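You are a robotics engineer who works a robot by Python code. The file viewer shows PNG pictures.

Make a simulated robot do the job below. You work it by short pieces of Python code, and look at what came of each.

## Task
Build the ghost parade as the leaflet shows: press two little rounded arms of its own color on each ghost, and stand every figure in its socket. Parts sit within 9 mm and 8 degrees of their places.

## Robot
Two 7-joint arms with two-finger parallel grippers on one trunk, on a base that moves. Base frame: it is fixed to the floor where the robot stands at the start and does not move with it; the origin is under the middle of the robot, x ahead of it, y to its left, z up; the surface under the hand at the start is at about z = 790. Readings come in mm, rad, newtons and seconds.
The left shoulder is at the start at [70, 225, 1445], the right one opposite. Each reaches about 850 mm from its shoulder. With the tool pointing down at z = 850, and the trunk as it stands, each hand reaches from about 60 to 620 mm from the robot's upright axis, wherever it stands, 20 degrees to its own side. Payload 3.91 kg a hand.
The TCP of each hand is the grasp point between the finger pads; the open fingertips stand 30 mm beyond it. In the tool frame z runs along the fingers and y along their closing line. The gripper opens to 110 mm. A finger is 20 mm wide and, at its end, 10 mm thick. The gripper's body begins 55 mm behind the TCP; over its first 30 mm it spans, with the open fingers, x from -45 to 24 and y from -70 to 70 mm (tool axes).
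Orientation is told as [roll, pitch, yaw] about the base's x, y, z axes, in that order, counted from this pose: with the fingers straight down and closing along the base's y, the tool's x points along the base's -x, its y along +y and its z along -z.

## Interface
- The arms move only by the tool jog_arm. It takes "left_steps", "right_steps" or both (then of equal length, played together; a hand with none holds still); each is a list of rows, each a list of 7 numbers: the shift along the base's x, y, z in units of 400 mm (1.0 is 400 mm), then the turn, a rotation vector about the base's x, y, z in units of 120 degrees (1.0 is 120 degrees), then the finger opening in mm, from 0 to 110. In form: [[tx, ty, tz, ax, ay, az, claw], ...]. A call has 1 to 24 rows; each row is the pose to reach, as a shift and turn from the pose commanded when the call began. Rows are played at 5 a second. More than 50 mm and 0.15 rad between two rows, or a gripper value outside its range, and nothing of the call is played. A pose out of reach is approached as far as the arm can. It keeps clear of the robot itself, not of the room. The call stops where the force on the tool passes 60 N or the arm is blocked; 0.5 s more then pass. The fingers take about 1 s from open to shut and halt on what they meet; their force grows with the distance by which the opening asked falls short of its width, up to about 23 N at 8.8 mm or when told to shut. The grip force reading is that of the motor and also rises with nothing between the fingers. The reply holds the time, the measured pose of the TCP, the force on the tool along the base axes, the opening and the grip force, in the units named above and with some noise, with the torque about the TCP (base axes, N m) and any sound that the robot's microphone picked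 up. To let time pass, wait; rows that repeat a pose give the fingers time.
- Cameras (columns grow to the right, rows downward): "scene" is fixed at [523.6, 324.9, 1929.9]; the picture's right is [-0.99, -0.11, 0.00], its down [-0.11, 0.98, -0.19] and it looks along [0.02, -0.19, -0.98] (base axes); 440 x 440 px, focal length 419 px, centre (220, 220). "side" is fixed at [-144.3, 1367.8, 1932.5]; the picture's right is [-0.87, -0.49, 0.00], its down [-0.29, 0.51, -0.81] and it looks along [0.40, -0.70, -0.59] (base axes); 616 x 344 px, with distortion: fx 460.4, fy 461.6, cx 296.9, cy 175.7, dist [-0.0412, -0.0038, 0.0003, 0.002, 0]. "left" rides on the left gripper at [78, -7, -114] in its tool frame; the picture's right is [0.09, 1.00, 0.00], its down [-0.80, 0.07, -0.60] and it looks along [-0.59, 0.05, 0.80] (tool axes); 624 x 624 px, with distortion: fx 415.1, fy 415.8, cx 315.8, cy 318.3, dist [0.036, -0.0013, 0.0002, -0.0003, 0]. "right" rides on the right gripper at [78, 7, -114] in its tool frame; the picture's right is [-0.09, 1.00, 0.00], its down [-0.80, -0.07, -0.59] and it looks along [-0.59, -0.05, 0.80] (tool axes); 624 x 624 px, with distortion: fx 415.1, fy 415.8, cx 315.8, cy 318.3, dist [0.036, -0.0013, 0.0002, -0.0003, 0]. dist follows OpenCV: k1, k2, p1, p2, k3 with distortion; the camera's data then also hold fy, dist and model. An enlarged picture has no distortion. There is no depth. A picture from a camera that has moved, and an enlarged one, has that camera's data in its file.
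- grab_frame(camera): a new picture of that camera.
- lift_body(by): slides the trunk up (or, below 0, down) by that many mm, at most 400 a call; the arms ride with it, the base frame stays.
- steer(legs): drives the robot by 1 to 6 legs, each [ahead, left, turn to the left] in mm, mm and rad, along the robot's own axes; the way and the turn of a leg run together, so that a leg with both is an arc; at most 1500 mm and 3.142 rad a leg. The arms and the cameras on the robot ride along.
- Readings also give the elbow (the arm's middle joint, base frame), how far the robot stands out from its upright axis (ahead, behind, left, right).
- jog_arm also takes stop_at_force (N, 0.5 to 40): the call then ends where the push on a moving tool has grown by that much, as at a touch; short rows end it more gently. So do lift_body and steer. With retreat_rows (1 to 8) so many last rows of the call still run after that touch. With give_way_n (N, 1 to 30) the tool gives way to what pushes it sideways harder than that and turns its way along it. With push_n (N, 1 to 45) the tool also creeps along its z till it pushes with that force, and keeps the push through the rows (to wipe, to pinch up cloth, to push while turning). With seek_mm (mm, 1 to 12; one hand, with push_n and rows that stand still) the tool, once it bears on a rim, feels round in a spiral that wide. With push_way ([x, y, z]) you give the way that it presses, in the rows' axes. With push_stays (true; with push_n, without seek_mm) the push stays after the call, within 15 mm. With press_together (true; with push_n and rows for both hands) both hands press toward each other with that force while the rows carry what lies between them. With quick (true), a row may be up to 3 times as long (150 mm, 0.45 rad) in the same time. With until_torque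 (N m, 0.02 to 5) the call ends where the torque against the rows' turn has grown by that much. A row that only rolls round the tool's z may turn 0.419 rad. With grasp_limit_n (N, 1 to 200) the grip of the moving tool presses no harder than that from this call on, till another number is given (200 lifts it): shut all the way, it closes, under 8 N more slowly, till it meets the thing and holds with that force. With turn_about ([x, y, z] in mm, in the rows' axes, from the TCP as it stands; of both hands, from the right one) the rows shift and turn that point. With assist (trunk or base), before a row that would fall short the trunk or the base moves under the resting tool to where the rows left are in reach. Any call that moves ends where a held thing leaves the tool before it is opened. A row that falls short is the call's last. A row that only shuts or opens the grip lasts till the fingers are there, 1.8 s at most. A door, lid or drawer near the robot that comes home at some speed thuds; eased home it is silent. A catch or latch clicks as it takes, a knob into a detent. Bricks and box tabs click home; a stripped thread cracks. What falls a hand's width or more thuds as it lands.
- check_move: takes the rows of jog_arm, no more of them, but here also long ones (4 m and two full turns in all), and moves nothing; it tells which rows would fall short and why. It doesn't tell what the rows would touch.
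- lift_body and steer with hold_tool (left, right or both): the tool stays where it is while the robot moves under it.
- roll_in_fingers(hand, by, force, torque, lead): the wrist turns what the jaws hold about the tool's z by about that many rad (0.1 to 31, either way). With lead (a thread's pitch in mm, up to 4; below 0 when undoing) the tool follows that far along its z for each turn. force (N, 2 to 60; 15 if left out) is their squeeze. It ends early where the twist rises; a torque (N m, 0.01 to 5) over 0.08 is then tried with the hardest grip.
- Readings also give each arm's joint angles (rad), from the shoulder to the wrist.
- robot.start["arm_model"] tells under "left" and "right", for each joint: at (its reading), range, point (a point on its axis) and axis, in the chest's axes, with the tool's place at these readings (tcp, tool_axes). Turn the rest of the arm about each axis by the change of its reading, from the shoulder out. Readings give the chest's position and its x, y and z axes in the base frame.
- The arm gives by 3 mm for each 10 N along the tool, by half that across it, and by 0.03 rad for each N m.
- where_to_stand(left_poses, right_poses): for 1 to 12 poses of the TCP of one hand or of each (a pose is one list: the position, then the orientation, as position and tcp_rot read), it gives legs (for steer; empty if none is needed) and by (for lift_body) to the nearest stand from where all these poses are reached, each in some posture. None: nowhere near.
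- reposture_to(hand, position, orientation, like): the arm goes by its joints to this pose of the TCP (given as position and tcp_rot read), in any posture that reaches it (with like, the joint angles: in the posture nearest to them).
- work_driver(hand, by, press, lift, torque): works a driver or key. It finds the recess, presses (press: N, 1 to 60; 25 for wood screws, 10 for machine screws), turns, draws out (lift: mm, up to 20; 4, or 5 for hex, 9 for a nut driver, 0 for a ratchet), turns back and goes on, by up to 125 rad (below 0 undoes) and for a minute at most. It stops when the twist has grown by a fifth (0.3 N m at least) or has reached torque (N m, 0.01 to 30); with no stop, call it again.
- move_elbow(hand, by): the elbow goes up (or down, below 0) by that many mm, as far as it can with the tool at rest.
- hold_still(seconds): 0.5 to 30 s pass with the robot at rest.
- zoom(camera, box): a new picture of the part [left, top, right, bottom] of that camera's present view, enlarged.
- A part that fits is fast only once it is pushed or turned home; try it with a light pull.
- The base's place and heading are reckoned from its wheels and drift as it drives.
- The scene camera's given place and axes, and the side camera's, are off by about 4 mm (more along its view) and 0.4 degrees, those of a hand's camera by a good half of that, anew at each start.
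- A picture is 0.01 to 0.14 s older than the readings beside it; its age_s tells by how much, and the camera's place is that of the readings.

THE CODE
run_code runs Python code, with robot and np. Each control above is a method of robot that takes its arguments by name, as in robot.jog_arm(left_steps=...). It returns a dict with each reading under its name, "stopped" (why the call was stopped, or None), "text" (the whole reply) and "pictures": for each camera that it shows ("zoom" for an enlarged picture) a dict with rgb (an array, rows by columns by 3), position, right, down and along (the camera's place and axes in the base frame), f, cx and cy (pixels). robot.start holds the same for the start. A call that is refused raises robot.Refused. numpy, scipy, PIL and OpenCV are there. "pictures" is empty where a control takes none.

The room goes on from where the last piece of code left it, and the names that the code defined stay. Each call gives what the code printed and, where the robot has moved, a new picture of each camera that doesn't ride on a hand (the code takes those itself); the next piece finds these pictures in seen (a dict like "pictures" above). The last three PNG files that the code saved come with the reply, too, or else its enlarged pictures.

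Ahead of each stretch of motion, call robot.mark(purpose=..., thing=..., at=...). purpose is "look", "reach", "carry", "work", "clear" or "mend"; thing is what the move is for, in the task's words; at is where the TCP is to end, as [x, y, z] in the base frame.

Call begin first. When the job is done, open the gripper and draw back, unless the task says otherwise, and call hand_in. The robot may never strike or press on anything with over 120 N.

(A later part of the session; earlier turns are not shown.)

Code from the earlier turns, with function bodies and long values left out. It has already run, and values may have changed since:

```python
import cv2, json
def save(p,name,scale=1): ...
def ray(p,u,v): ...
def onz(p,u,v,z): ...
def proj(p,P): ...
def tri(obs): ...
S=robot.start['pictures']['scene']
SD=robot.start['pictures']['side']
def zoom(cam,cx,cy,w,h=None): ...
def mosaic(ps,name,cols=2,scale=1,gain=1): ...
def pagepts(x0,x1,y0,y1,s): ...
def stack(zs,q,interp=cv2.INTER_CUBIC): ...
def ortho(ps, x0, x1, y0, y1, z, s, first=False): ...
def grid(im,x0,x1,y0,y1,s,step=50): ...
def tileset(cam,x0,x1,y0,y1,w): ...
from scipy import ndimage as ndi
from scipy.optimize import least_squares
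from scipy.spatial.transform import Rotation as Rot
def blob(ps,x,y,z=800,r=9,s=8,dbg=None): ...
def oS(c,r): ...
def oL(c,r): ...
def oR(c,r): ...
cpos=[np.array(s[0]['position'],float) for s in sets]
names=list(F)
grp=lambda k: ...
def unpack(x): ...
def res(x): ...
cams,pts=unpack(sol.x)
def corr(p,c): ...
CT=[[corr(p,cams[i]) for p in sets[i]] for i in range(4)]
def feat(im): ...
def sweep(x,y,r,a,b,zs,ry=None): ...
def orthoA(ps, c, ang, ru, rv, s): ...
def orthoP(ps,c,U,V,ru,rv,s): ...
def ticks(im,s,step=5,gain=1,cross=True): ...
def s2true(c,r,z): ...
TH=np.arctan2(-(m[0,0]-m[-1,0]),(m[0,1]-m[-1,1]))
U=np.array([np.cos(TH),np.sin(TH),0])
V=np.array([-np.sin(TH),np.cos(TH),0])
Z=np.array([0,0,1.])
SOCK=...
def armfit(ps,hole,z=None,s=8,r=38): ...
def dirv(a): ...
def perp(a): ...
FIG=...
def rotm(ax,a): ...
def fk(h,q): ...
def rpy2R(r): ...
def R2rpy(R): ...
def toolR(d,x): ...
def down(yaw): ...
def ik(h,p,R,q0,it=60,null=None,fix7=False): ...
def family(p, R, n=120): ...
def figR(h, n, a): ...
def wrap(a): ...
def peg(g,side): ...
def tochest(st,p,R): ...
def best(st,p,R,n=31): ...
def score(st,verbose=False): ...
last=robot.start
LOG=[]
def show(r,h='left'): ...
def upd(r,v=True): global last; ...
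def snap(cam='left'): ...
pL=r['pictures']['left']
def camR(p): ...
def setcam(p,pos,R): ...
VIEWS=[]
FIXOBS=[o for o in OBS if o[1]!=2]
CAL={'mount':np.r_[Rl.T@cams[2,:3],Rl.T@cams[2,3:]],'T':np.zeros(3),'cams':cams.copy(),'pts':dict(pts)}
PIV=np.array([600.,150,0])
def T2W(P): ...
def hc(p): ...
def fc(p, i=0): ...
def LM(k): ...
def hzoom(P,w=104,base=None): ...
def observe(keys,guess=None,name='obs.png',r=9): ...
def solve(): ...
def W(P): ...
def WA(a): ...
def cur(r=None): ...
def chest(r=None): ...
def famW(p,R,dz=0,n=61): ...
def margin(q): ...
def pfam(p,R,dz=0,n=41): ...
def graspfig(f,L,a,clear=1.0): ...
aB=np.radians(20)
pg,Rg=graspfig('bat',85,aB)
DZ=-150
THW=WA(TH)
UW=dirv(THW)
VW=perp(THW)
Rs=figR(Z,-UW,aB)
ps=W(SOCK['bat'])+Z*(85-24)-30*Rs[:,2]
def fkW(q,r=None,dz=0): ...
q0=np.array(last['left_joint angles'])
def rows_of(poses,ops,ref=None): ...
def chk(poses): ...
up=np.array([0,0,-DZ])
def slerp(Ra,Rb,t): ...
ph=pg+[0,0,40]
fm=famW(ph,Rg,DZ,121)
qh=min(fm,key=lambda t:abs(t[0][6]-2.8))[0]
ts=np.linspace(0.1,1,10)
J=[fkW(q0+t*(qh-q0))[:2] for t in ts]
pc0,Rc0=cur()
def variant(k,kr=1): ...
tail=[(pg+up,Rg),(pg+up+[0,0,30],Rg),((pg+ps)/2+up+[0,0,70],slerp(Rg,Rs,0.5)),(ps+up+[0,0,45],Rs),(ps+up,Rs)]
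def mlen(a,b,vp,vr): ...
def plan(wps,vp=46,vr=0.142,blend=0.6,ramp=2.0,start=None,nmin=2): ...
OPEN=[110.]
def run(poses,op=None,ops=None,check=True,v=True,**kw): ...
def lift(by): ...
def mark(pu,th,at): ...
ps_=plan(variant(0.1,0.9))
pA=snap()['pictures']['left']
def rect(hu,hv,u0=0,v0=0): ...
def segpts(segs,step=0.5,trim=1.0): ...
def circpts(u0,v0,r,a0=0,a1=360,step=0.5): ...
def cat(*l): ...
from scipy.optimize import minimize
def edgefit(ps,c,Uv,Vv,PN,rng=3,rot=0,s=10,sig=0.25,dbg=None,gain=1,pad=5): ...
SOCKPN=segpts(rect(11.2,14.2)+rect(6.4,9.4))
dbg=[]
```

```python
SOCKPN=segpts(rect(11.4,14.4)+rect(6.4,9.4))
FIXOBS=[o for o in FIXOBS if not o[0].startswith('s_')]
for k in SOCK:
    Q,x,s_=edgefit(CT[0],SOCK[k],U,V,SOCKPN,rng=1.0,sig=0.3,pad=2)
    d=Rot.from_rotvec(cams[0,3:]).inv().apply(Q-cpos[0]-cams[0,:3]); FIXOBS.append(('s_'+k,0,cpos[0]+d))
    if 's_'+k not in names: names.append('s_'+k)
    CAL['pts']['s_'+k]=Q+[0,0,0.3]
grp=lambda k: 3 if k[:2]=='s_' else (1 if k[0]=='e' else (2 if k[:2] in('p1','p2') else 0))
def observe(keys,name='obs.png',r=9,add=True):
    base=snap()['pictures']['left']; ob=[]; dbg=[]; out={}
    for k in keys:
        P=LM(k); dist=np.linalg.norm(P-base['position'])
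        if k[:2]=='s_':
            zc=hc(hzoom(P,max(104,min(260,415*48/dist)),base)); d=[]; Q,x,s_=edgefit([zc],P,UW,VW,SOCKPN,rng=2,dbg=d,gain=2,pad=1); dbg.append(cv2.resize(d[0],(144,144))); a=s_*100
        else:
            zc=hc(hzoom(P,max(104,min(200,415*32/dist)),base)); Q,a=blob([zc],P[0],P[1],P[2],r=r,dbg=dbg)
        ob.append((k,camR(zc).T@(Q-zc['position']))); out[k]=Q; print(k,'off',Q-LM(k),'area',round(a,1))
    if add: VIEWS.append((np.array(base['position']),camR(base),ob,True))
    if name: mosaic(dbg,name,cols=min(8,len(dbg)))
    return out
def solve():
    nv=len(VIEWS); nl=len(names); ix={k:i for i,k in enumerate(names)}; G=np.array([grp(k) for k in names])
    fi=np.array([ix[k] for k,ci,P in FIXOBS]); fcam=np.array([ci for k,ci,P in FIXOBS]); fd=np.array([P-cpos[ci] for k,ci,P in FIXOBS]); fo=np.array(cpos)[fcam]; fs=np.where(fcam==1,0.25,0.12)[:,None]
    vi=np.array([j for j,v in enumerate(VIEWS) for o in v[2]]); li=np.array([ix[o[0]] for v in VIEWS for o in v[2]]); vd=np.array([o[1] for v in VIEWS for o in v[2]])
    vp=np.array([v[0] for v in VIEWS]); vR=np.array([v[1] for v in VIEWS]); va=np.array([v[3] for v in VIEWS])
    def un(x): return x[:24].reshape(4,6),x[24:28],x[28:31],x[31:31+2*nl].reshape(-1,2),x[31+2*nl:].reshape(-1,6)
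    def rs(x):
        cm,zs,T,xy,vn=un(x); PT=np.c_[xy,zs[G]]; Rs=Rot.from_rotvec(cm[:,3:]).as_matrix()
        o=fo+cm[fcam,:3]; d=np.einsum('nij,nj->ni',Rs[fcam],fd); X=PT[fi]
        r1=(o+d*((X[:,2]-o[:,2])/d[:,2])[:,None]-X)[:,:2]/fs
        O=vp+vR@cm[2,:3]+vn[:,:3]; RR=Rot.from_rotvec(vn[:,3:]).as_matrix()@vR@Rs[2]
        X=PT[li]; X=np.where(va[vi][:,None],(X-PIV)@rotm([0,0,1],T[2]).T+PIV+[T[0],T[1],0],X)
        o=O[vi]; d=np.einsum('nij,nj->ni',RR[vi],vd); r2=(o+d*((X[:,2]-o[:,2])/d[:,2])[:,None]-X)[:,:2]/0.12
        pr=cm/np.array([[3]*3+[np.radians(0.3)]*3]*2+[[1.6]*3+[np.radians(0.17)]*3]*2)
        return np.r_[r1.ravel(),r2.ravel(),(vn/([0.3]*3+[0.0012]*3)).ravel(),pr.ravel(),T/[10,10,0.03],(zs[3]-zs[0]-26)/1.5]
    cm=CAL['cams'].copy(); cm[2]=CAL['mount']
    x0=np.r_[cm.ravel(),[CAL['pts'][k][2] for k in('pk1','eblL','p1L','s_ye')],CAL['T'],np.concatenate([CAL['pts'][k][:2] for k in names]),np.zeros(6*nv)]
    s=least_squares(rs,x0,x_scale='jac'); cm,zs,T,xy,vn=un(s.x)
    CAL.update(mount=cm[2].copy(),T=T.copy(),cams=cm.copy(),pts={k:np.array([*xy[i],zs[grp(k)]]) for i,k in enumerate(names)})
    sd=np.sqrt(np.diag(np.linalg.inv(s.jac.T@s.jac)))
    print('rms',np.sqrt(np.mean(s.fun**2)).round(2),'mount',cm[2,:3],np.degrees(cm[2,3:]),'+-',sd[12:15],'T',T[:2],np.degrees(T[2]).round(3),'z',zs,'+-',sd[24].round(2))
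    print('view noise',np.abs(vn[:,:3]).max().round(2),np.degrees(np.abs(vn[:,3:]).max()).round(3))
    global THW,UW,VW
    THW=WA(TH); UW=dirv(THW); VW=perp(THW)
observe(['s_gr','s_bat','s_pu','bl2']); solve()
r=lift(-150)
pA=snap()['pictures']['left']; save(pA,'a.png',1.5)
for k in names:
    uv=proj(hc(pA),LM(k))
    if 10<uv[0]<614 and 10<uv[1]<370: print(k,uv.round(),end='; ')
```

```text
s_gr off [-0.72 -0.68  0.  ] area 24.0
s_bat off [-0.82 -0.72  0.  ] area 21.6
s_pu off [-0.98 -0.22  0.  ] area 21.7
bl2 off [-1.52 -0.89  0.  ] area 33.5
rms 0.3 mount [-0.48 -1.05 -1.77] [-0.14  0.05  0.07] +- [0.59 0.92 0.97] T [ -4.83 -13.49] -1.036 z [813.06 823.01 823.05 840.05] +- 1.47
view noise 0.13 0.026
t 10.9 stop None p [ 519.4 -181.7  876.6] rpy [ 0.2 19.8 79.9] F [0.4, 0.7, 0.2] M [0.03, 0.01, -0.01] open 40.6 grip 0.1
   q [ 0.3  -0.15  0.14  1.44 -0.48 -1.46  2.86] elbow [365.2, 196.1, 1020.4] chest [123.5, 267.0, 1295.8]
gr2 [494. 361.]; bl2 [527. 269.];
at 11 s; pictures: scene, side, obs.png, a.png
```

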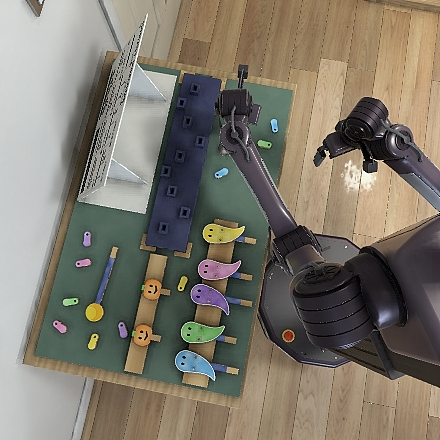

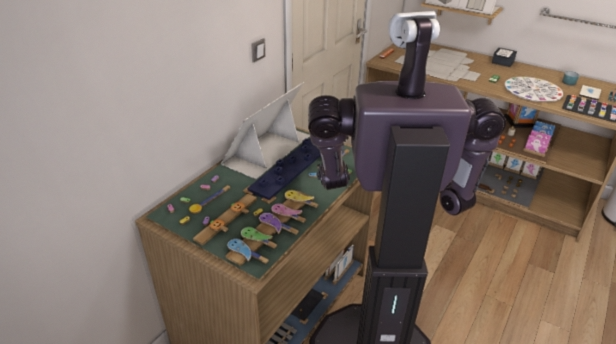

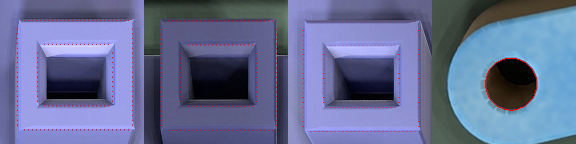

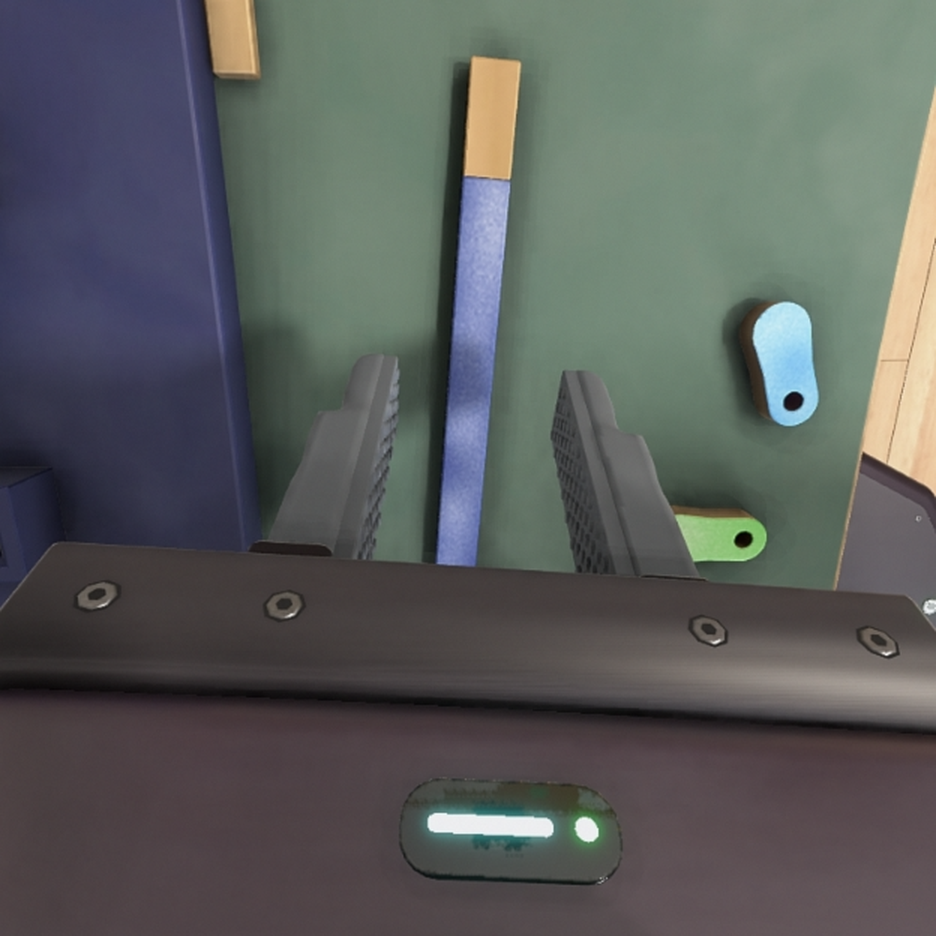

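```python
observe(['gr2','bl2'],name=None); solve()
def toolcam(p):
    # nominal tool pose belonging to a hand picture
    Rc=camR(p); Rt=Rc@RCT.T; return np.array(p['position'])-Rt@TCT,Rt
# camera axes in tool frame, from the readings
pt,Rt=cur(); print(Rt.T@camR(pA),Rt.T@(pA['position']-pt))
print(rpy2R(robot.start['left_tcp_rot']).T@camR(robot.start['pictures']['left']), rpy2R(robot.start['left_tcp_rot']).T@(robot.start['pictures']['left']['position']-np.array(robot.start['left_position'])))
RCT=Rt.T@camR(pA); TCT=Rt.T@(pA['position']-pt)
ims=[]
for sgn in(-1,1):
    c=pt+Rt@[0,sgn*20.3,30]; z=hc(hzoom(c,104)); im=np.ascontiguousarray(z['rgb']).copy()
    for x in(-10,10):
        for y in(0,10):
            for zz in(30,20,10):
                u,v=proj(z,pt+Rt@[x,sgn*(20.3+y),zz]); cv2.circle(im,(int(u),int(v)),3,(255,0,0) if zz==30 else (0,255,255),-1)
    ims.append(im)
mosaic(ims,'a.png')
TABPN=segpts([((0,-7),(60,-7)),((0,7),(60,7)),((0,-7),(0,7)),((29.7,-7),(29.7,7))])
e,hd=FIG['bat']; e=W(e); hd=WA(hd); d=[]; z=hc(hzoom(e+30*dirv(hd),200))
print(edgefit([z],e,dirv(hd),perp(hd),TABPN,rng=2,rot=0.02,dbg=d,pad=1)); save({'rgb':d[0][:700]},'b.png')
```

```text
gr2 off [-0.58 -0.69  0.  ] area 32.6
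bl2 off [-0.69 -0.46  0.  ] area 33.8
rms 0.32 mount [-0.83 -0.97 -1.74] [-0.13  0.07  0.07] +- [0.53 0.87 0.96] T [ -5.14 -13.36] -1.039 z [812.83 822.8  822.83 839.95] +- 1.39
view noise 0.14 0.034
[[ 0.09 -0.8  -0.59]
 [ 1.    0.07  0.05]
 [ 0.   -0.59  0.8 ]] [  77.21   -5.99 -114.2 ]
[[ 0.09 -0.8  -0.59]
 [ 1.    0.07  0.05]
 [ 0.   -0.59  0.8 ]] [  77.74   -6.24 -112.14]
(array([ 502.38, -276.35,  810.82]), array([-0.55,  0.15, -0.  ]), np.float64(0.4723568978168529))
at 11 s; pictures: a.png, b.png
```

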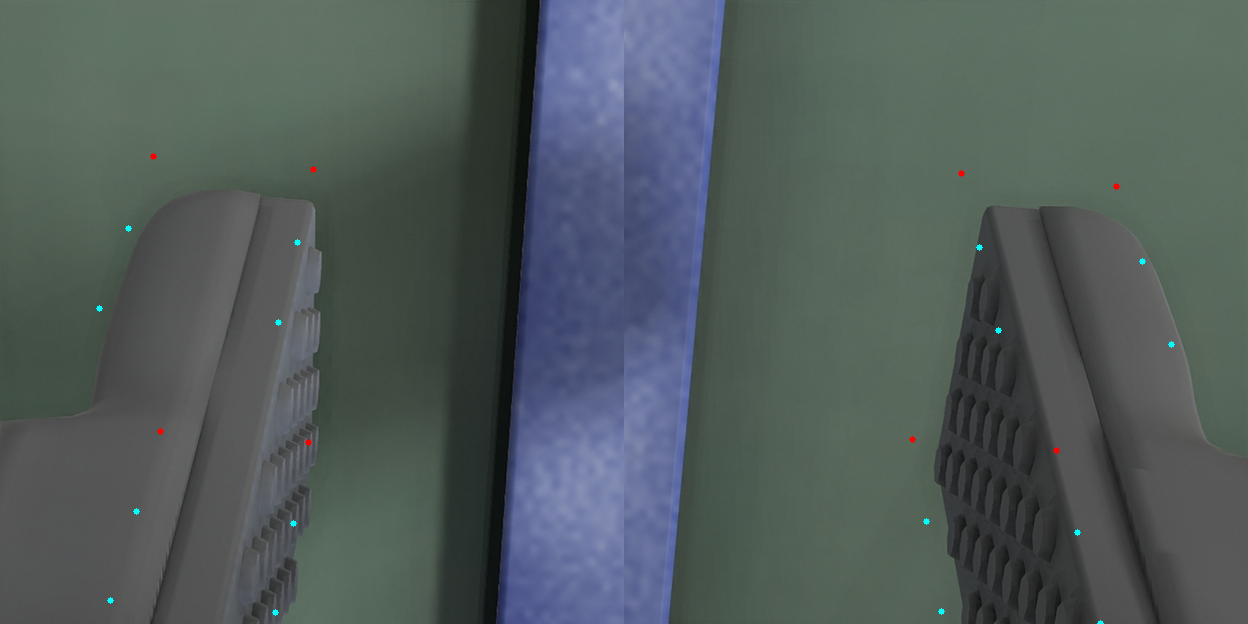

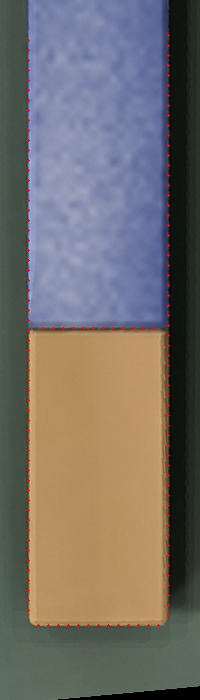

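```python
PAIRS=[(np.array(robot.start['left_position']),rpy2R(robot.start['left_tcp_rot']),robot.start['pictures']['left']['position'],camR(robot.start['pictures']['left'])),
       (np.array(LOG[0]['left_position']),rpy2R(LOG[0]['left_tcp_rot']),pL['position'],camR(pL)),(pt,Rt,pA['position'],camR(pA))]
TCT=np.array([78,-6.9,-114.])
def refit_tc():
    global RCT
    RCT=Rot.from_matrix([R.T@Rc for p,R,c,Rc in PAIRS]).mean().as_matrix()
    t=np.array([R.T@(c-p) for p,R,c,Rc in PAIRS]); return t.mean(0),t.std(0),len(t),np.degrees((Rot.from_matrix([R.T@Rc for p,R,c,Rc in PAIRS])*Rot.from_matrix(RCT).inv()).as_rotvec().std(0))
print(refit_tc())
PIC=[pA]
def cur(r=None): return toolcam(PIC[0])
def upd(r,v=True):
    global last
    last=r; LOG.append({k:x for k,x in r.items() if k!='pictures'})
    p=snap()['pictures']['left']; PIC[0]=p
    PAIRS.append((np.array(r['left_position']),rpy2R(r['left_tcp_rot']),p['position'],camR(p)))
    if v: show(r); print('   cam-tcp',cur()[0].round(2))
    return r
pg,Rg=graspfig('bat',85,aB,clear=0); pg=pg-0.5*dirv(hd)+0.15*perp(hd); print(pg)
zs=[30,18,10,6,4,2.5,1,-0.5,-2,-3.5,-5]
r=run([(pg+[0,0,z],Rg) for z in zs],op=30,stop_at_force=2.5)
print(r['text'])
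```

```text
(array([  77.62,   -6.3 , -113.44]), array([0.3 , 0.28, 0.92]), 3, array([0.05, 0.02, 0.08]))
[ 518.89 -182.48  834.43]
t 14.1 stop stopped in row 10 (left hand): the force on the tool changed by as much as was asked; the commanded pose now lies on the row's line, as far along as the tool got p [ 518.2 -183.3  833.2] rpy [ 0.1 19.6 80.1] F [0.2, -0.7, -0.5] M [0.03, 0.01, -0.02] open 30.5 grip 0.1
   q [ 0.29 -0.15  0.11  1.34 -0.25 -1.35  2.65] elbow [362.1, 201.5, 1014.1] chest [123.6, 266.8, 1295.6]
   >> left joints allow a turn about the tool's z of: [6.283, 0.0]
   >> stopped in row 10 (left hand): the force on the tool changed by as much as was asked; the commanded pose now lies on the row's line, as far along as the tool got
   cam-tcp [ 518.39 -183.24  832.9 ]
   err [-0.51 -0.77  3.47] [ 0.33  0.13 -0.08] 11 rows
clock: 14.1
left_position: [518.2, -183.3, 833.2]
left_tcp_rot: [0.001, 0.342, 1.398]
left_contact_force: [0.2, -0.7, -0.5]
left_moment: [0.03, 0.01, -0.02]
left_opening: 30.5
left_grip_force: 0.1
left_joint angles: [0.286, -0.152, 0.11, 1.342, -0.248, -1.347, 2.655]
left_elbow: [362.1, 201.5, 1014.1]
right_position: [258.2, -80.0, 933.2]
right_tcp_rot: [-0.001, 0.002, -1.096]
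right_contact_force: [0.4, 0.4, 0.0]
right_moment: [-0.01, 0.02, -0.01]
right_opening: 110.0
right_grip_force: 0.1
right_joint angles: [-0.002, 0.009, -0.564, 2.0, 0.014, -1.991, 0.55]
right_elbow: [-30.0, 93.8, 992.8]
left joints allow a turn about the tool's z of: [6.283, 0.0]
trunk travel left (down, up): [-790.0, 150.0]
robot x, y, heading: [120.8, 269.5, -1.101]
stands out: [639.0, 265.0, 288.0, 289.0]
chest position: [123.6, 266.8, 1295.6]
chest axes: [[0.4565, -0.8897, -0.0033], [0.8897, 0.4565, -0.0003], [0.0017, -0.0028, 1.0]]
stopped in row 10 (left hand): the force on the tool changed by as much as was asked; the commanded pose now lies on the row's line, as far along as the tool got
at 14 s; pictures: scene, side
```

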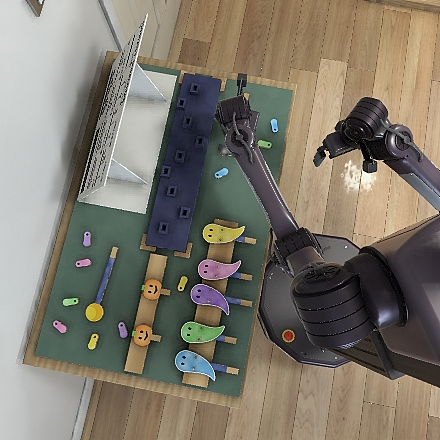

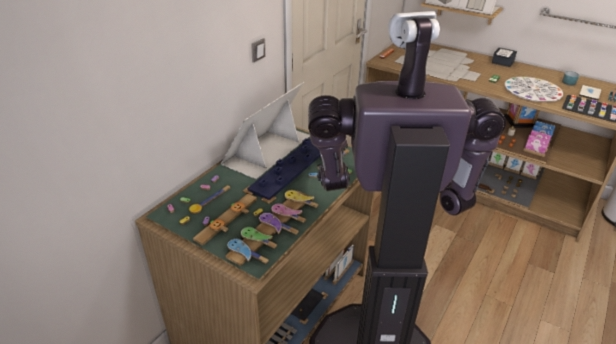

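```python
p,R=cur(); tgt=np.array([pg[0],pg[1]-0.5,p[2]+0.8])
r=run([(tgt,Rg),(tgt,Rg),(tgt,Rg)],ops=[30,0,0])
save(PIC[0],'a.png',1.5)
pt,Rt=cur(); e,hd=FIG['bat']; e=W(e); hd=WA(hd); d=[]; z=hc(hzoom(e+30*dirv(hd),240))
print(e,edgefit([z],e,dirv(hd),perp(hd),TABPN,rng=2,rot=0.02,dbg=d,pad=1)); save({'rgb':d[0][:700]},'b.png')
```

```text
t 15.8 stop None p [ 519.1 -182.2  833.8] rpy [ 0.1 20.  80. ] F [-0.6, -0.4, 1.0] M [0.02, -0.02, 0.0] open 13.0 grip 22.8
   q [ 0.28 -0.15  0.12  1.35 -0.25 -1.35  2.65] elbow [361.6, 203.2, 1013.7] chest [123.6, 266.8, 1295.6]
   >> left joints allow a turn about the tool's z of: [6.283, 0.0]
   cam-tcp [ 518.94 -181.18  833.11]
   err [ 0.05  1.8  -0.6 ] [-0.16  0.12 -0.14] 3 rows
[ 502.63 -275.83  810.82] (array([ 502.43, -274.36,  810.82]), array([ 1.42,  0.45, -0.  ]), np.float64(0.4642693846133084))
at 16 s; pictures: scene, side, a.png, b.png
```

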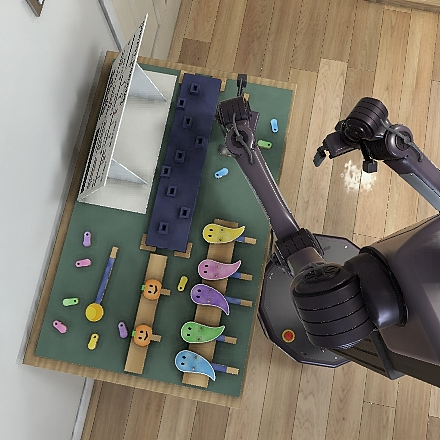

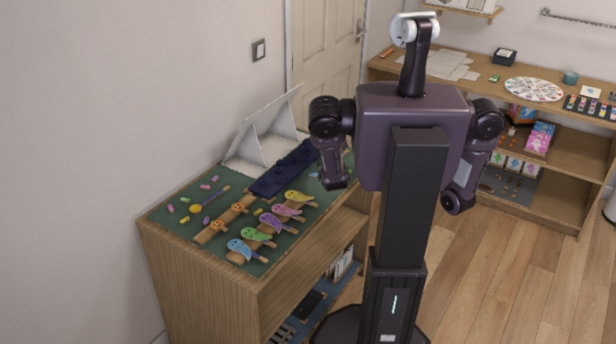

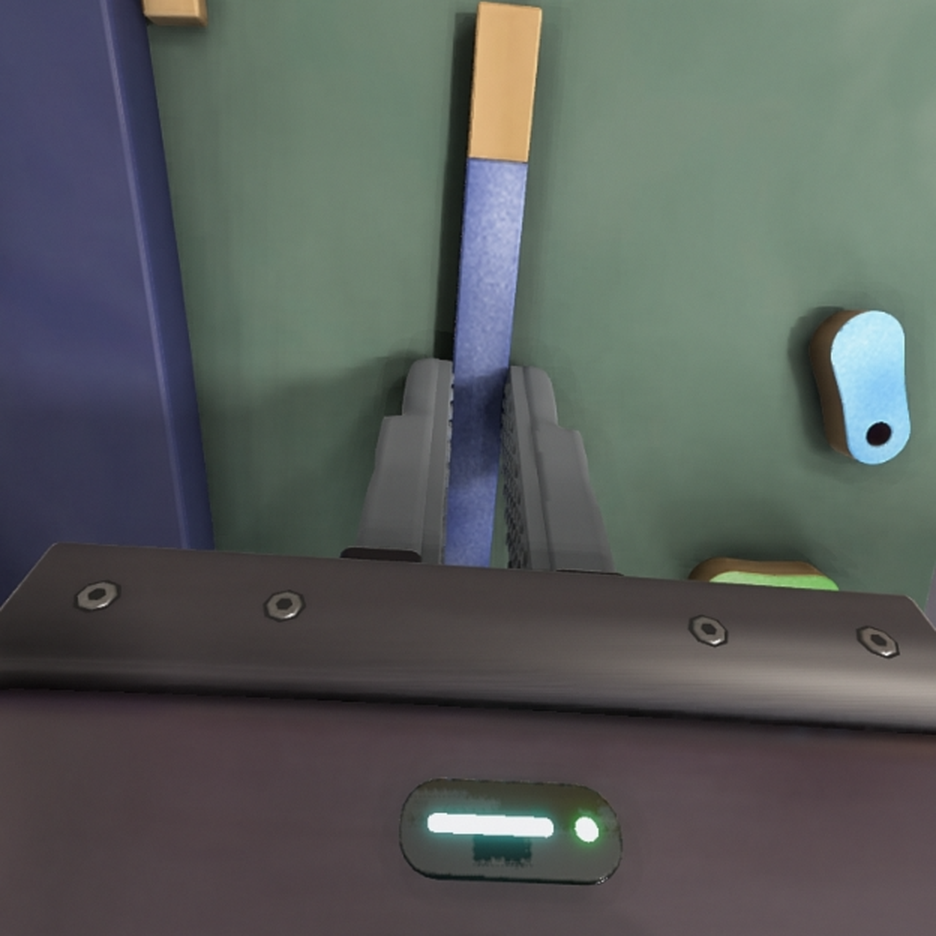

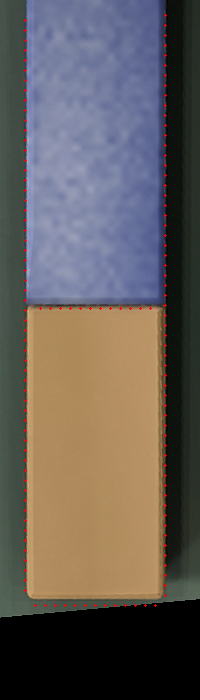

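```python
observe(['bl2'],add=False)
print(refit_tc())
for p,R,c,Rc in PAIRS: print(R.T@(c-p),np.degrees(Rot.from_matrix(R.T@Rc@RCT.T).as_rotvec()))
for l in LOG: print(l['right_position'],l['right_tcp_rot'],l['chest position'], l['left_position'], fkW(np.array(l['left_joint angles']),l)[0])
```

```text
bl2 off [0.95 0.38 0.  ] area 33.6
(array([  77.4 ,   -6.53, -113.62]), array([0.5 , 0.45, 0.75]), 5, array([0.08, 0.07, 0.08]))
[  77.74   -6.24 -112.14] [ 0.01 -0.05  0.07]
[  77.91   -6.67 -113.98] [ 0.   -0.08 -0.05]
[  77.21   -5.99 -114.2 ] [ 0.11 -0.04 -0.14]
[  77.63   -7.3  -113.87] [-0.13  0.05  0.04]
[  76.5    -6.47 -113.92] [0.01 0.12 0.07]
[259.9, -79.2, 1082.0] [-0.001, 0.002, -1.096] [124.0, 267.8, 1444.7] [550.5, 45.3, 1062.9] [ 547.79   47.26 1065.19]
[257.3, -78.0, 1081.8] [-0.001, 0.002, -1.096] [122.3, 266.6, 1444.4] [518.8, -181.7, 1026.2] [ 515.82 -179.66 1028.58]
[258.9, -78.1, 932.9] [0.0, 0.002, -1.096] [123.5, 267.0, 1295.8] [519.4, -181.7, 876.6] [ 517.29 -179.23  879.98]
[258.2, -80.0, 933.2] [-0.001, 0.002, -1.096] [123.6, 266.8, 1295.6] [518.2, -183.3, 833.2] [ 516.84 -181.66  836.64]
[258.2, -80.0, 933.1] [-0.001, 0.002, -1.096] [123.6, 266.8, 1295.6] [519.1, -182.2, 833.8] [ 517.34 -180.12  837.44]
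at 16 s; pictures: obs.png
```

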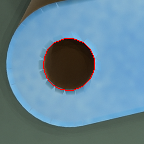

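```python
import inspect
ZPR=[811.7,0.5]
def solve():
    nv=len(VIEWS); nl=len(names); ix={k:i for i,k in enumerate(names)}; G=np.array([grp(k) for k in names])
    fi=np.array([ix[k] for k,ci,P in FIXOBS]); fcam=np.array([ci for k,ci,P in FIXOBS]); fd=np.array([P-cpos[ci] for k,ci,P in FIXOBS]); fo=np.array(cpos)[fcam]; fs=np.where(fcam==1,0.25,0.12)[:,None]
    vi=np.array([j for j,v in enumerate(VIEWS) for o in v[2]]); li=np.array([ix[o[0]] for v in VIEWS for o in v[2]]); vd=np.array([o[1] for v in VIEWS for o in v[2]])
    vp=np.array([v[0] for v in VIEWS]); vR=np.array([v[1] for v in VIEWS]); va=np.array([v[3] for v in VIEWS])
    def un(x): return x[:24].reshape(4,6),x[24:28],x[28:31],x[31:31+2*nl].reshape(-1,2),x[31+2*nl:].reshape(-1,6)
    def rs(x):
        cm,zs,T,xy,vn=un(x); PT=np.c_[xy,zs[G]]; Rs=Rot.from_rotvec(cm[:,3:]).as_matrix()
        o=fo+cm[fcam,:3]; d=np.einsum('nij,nj->ni',Rs[fcam],fd); X=PT[fi]
        r1=(o+d*((X[:,2]-o[:,2])/d[:,2])[:,None]-X)[:,:2]/fs
        O=vp+vR@cm[2,:3]+vn[:,:3]; RR=Rot.from_rotvec(vn[:,3:]).as_matrix()@vR@Rs[2]
        X=PT[li]; X=np.where(va[vi][:,None],(X-PIV)@rotm([0,0,1],T[2]).T+PIV+[T[0],T[1],0],X)
        d=np.einsum('nij,nj->ni',RR[vi],vd); r2=np.cross(d/np.linalg.norm(d,axis=1)[:,None],X-O[vi])/0.12
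        pr=cm/np.array([[3]*3+[np.radians(0.3)]*3]*2+[[1.6]*3+[np.radians(0.17)]*3]*2)
        return np.r_[r1.ravel(),r2.ravel(),(vn/([0.3]*3+[0.0012]*3)).ravel(),pr.ravel(),T/[10,10,0.03],(zs[3]-zs[0]-26)/1.5,(zs[0]-ZPR[0])/ZPR[1]]
    cm=CAL['cams'].copy(); cm[2]=CAL['mount']
    x0=np.r_[cm.ravel(),[CAL['pts'][k][2] for k in('pk1','eblL','p1L','s_ye')],CAL['T'],np.concatenate([CAL['pts'][k][:2] for k in names]),np.zeros(6*nv)]
    s=least_squares(rs,x0,x_scale='jac'); cm,zs,T,xy,vn=un(s.x)
    CAL.update(mount=cm[2].copy(),T=T.copy(),cams=cm.copy(),pts={k:np.array([*xy[i],zs[grp(k)]]) for i,k in enumerate(names)})
    sd=np.sqrt(np.diag(np.linalg.inv(s.jac.T@s.jac)))
    print('rms',np.sqrt(np.mean(s.fun**2)).round(2),'mount',cm[2,:3],np.degrees(cm[2,3:]),'+-',sd[12:15],'T',T[:2],np.degrees(T[2]).round(3),'z',zs,'+-',sd[24].round(2))
    print('view noise',np.abs(vn[:,:3]).max().round(2),np.degrees(np.abs(vn[:,3:]).max()).round(3),'last',vn[-1,:3])
    global THW,UW,VW
    THW=WA(TH); UW=dirv(THW); VW=perp(THW)
observe(['bl2'],name=None); solve()
HELD={}
def inhand_flat(f,PN,Lc=30,w=240):
    # figure still lying: tab end (mid thickness), head direction, face normal in tool axes
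    pt,Rt=cur(); e,hd=FIG[f]; e=W(e); hd=WA(hd); d=[]; zr=hzoom(e+Lc*dirv(hd),w)
    Q,x,s_=edgefit([hc(zr)],e,dirv(hd),perp(hd),PN,rng=2.5,rot=0.03,dbg=d,pad=1); h=dirv(hd+x[2])
    HELD.update(f=f,e=Rt.T@(Q-4*Z-pt),A=Rt.T@np.c_[h,np.cross(Z,h),Z],ref=zr,PN=PN,Lc=Lc)
    print('shift',x[:2],np.degrees(x[2]).round(2),'tab end in tool',HELD['e'],'h',HELD['A'][:,0]); return d[0]
inhand_flat('bat',TABPN)
def standpose(f,up,du=0,dv=0):
    A=np.c_[Z,VW,-UW]; R=A@HELD['A'].T
    return LM('s_'+f)+up*Z+du*UW+dv*VW-R@HELD['e'],R
ps,Rs=standpose('bat',10); p,R=cur(); print(ps,np.degrees(R2rpy(Rs)))
wps=[(p+[0,0,30],R),((p+ps)/2+[-15,0,60],slerp(R,Rs,0.5)),(ps+[0,0,22],Rs),(ps,Rs)]
P_=plan(wps,vp=35,vr=0.125); print(len(P_))
for q,Rq in P_: print(q.round(),'tab',(q+Rq@HELD['e']).round(),'head',(q+Rq@(HELD['e']+198*HELD['A'][:,0])).round(),'cam',(q+Rq@[100,0,-115]).round())
```

```text
bl2 off [0.95 0.38 0.  ] area 33.6
rms 0.32 mount [-0.65 -1.55 -1.29] [-0.14  0.06  0.07] +- [0.52 0.64 0.59] T [ -5.12 -13.13] -1.043 z [811.8  821.77 821.81 838.99] +- 0.47
view noise 0.29 0.059 last [-0.22 -0.17  0.1 ]
shift [1.15 0.65] 0.0 tab end in tool [80.03  0.11 58.44] h [-0.94  0.   -0.34]
[ 656.68 -213.95  944.24] [  0.24 -69.88  -5.75]
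20
[ 519. -181.  841.] tab [ 502. -275.  814.] head [537. -80. 814.] cam [ 509. -235.  984.]
[ 522. -182.  865.] tab [ 503. -274.  834.] head [544. -81. 841.] cam [ 505. -239. 1005.]
[ 528. -184.  878.] tab [ 506. -273.  840.] head [558. -83. 862.] cam [ 497. -248. 1013.]
[ 535. -186.  888.] tab [ 510. -271.  843.] head [572. -87. 881.] cam [ 488. -255. 1016.]
[ 541. -188.  898.] tab [ 514. -268.  846.] head [585. -91. 900.] cam [ 480. -261. 1017.]
[ 547. -190.  908.] tab [ 520. -265.  849.] head [597. -97. 919.] cam [ 473. -265. 1017.]
[ 553. -191.  917.] tab [ 526. -261.  853.] head [ 608. -103.  938.] cam [ 466. -267. 1016.]
[ 559. -193.  927.] tab [ 533. -257.  856.] head [ 618. -110.  958.] cam [ 460. -269. 1015.]
[ 566. -195.  937.] tab [ 541. -253.  861.] head [ 627. -118.  977.] cam [ 455. -268. 1012.]
[ 572. -197.  946.] tab [ 550. -249.  864.] head [ 635. -127.  995.] cam [ 451. -266. 1007.]
[ 581. -199.  950.] tab [ 562. -244.  864.] head [ 644. -136. 1008.] cam [ 451. -263.  998.]
[ 591. -201.  952.] tab [ 576. -240.  863.] head [ 653. -146. 1019.] cam [ 454. -259.  986.]
[ 600. -203.  954.] tab [ 590. -236.  861.] head [ 660. -156. 1028.] cam [ 458. -253.  974.]
[ 610. -205.  956.] tab [ 605. -231.  861.] head [ 667. -166. 1038.] cam [ 463. -246.  962.]
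[ 620. -207.  958.] tab [ 621. -228.  862.] head [ 672. -177. 1046.] cam [ 471. -238.  950.]
[ 629. -209.  961.] tab [ 637. -224.  863.] head [ 677. -187. 1053.] cam [ 480. -229.  939.]
[ 639. -210.  963.] tab [ 653. -221.  865.] head [ 680. -198. 1060.] cam [ 491. -219.  929.]
[ 649. -212.  964.] tab [ 670. -218.  867.] head [ 682. -208. 1064.] cam [ 503. -209.  918.]
[ 656. -214.  952.] tab [ 682. -217.  857.] head [ 684. -215. 1055.] cam [ 513. -201.  899.]
[ 657. -214.  944.] tab [ 684. -216.  849.] head [ 684. -216. 1047.] cam [ 515. -200.  890.]
at 16 s; pictures: 227_zoom.png, 229_zoom.png
```

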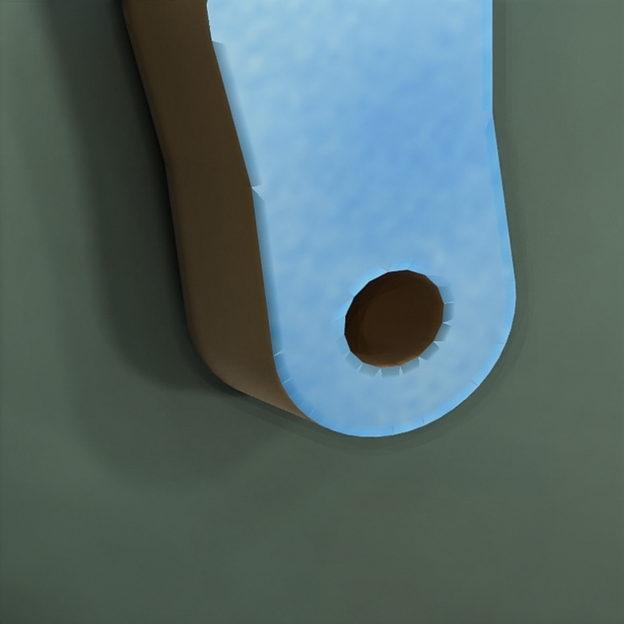

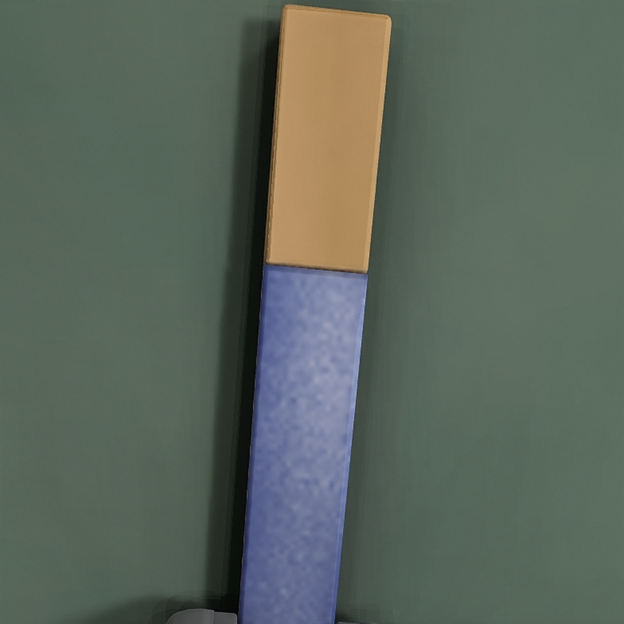

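```python
mark('carry','bat',standpose('bat',-22)[0])
r=run(P_)
def boxdraw(z,c,A,l0,l1,hw=7,ht=4,col=(255,0,0),im=None):
    im=np.ascontiguousarray(z['rgb']).copy() if im is None else im
    for l in(l0,l1):
        q=[proj(z,c+l*A[:,0]+a*hw*A[:,1]+b*ht*A[:,2]) for a,b in((1,1),(1,-1),(-1,-1),(-1,1))]
        for x in q: cv2.circle(im,(int(x[0]),int(x[1])),2,col,-1)
    return im
def szoom(P,w=73,cam='scene'):
    i=0 if cam=='scene' else 1; base=fc(S if i==0 else SD,i); u,v=proj(base,P)
    return fc(zoom(cam,u,v,w,w if i==0 else w*344/616),i)
def lookstand(f,name='a.png'):
    pt,Rt=cur(); e=pt+Rt@HELD['e']; A=Rt@HELD['A']; s=LM('s_'+f); As=np.c_[Z,VW,-UW]
    print('tab end from socket (u,v,z)',np.array([(e-s)@UW,(e-s)@VW,(e-s)[2]]),'lean (u,v)',np.degrees([A[:,0]@UW,A[:,0]@VW]))
    z=hc(hzoom(e+HELD['Lc']*A[:,0]*0.5,240)); a=boxdraw(z,e,A,0,29.7); a=boxdraw(z,s,As,0,0,9.4,6.4,(0,255,0),a); a=boxdraw(z,s,As,0,0,14.4,11.4,(0,255,0),a)
    z2=szoom(s+10*Z); z2['rgb']=np.clip(z2['rgb']*1.5,0,255).astype(np.uint8); z2=bigger(z2,3,[110,110,330,330]); b=boxdraw(z2,e,A,0,29.7); b=boxdraw(z2,s,As,0,0,9.4,6.4,(0,255,0),b); b=boxdraw(z2,s,As,0,0,14.4,11.4,(0,255,0),b)
    mosaic([a,b[:624,:624],HELD['ref']['rgb'],PIC[0]['rgb']],name)
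def bigger(z,k,box):
    q=dict(z); x0,y0,x1,y1=box; q['rgb']=cv2.resize(z['rgb'][y0:y1,x0:x1],None,fx=k,fy=k,interpolation=cv2.INTER_CUBIC); q['f']=z['f']*k; q['cx']=(z['cx']-x0)*k; q['cy']=(z['cy']-y0)*k
    if 'fy' in z: q['fy']=z['fy']*k
    return q
lookstand('bat')
```

```text
t 20.8 stop None p [ 656.4 -214.8  946.7] rpy [ -0.5 -69.4  -5.2] F [-0.2, 0.5, 0.1] M [0.01, 0.0, 0.0] open 13.0 grip 23.1
   q [ 1.06  0.35 -1.46  1.02 -0.48 -1.58  2.38] elbow [542.1, 125.4, 1156.2] chest [123.2, 267.2, 1294.2]
   >> left joints allow a turn about the tool's z of: [6.283, -2.793]
   cam-tcp [ 655.71 -212.71  945.98]
   err [-0.97  1.24  1.74] [-0.22  0.38 -0.16] 20 rows
tab end from socket (u,v,z) [-1.67  0.64 11.57] lean (u,v) [0.35 0.25]
at 21 s; pictures: scene, side, a.png
```

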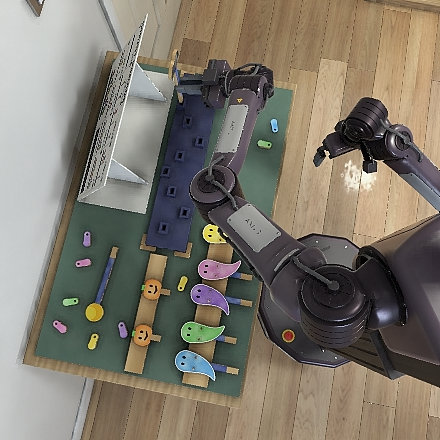

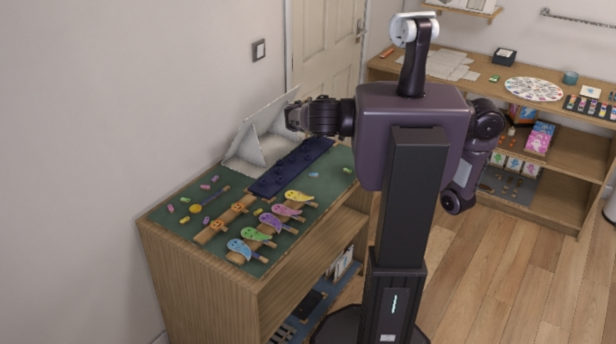

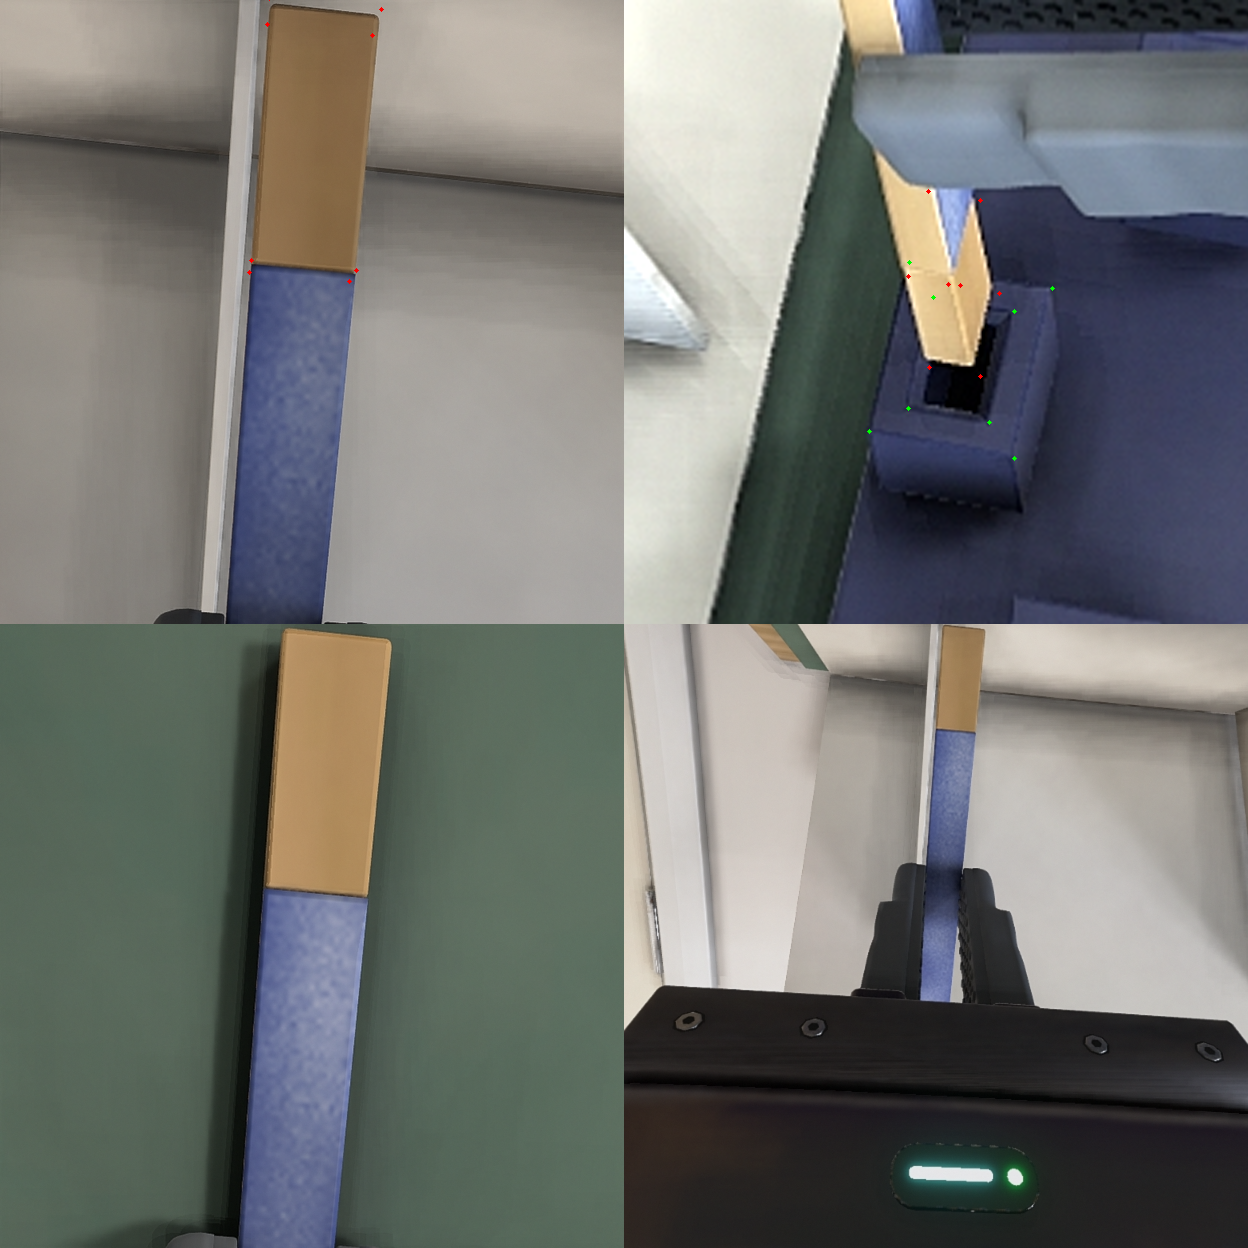

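```python
print(last['right_position'],last['chest position'])
for i in range(2):
    r=upd(robot.hold_still(seconds=0.5)); print(r['right_position'])
    z2=szoom(LM('s_bat')+10*Z); globals()['zz%d'%i]=z2
lookstand('bat')
```

```text
[258.4, -79.8, 933.1] [123.2, 267.2, 1294.2]
t 21.3 stop None p [ 656.4 -214.8  946.7] rpy [ -0.5 -69.4  -5.2] F [-0.3, -0.2, -0.7] M [0.0, 0.0, -0.02] open 13.0 grip 22.7
   q [ 1.06  0.35 -1.46  1.02 -0.48 -1.58  2.38] elbow [542.1, 125.4, 1156.2] chest [123.2, 267.2, 1294.2]
   cam-tcp [ 655.62 -212.71  945.98]
[258.5, -79.8, 933.1]
t 21.8 stop None p [ 656.4 -214.9  946.7] rpy [ -0.5 -69.4  -5.2] F [0.7, 0.1, -1.3] M [-0.02, 0.02, 0.01] open 13.0 grip 22.8
   q [ 1.06  0.35 -1.46  1.02 -0.48 -1.58  2.38] elbow [542.1, 125.4, 1156.2] chest [123.2, 267.2, 1294.2]
   cam-tcp [ 655.61 -212.71  945.98]
[258.5, -79.8, 933.1]
tab end from socket (u,v,z) [-1.77  0.62 11.57] lean (u,v) [0.35 0.26]
at 22 s; pictures: scene, side, a.png
```

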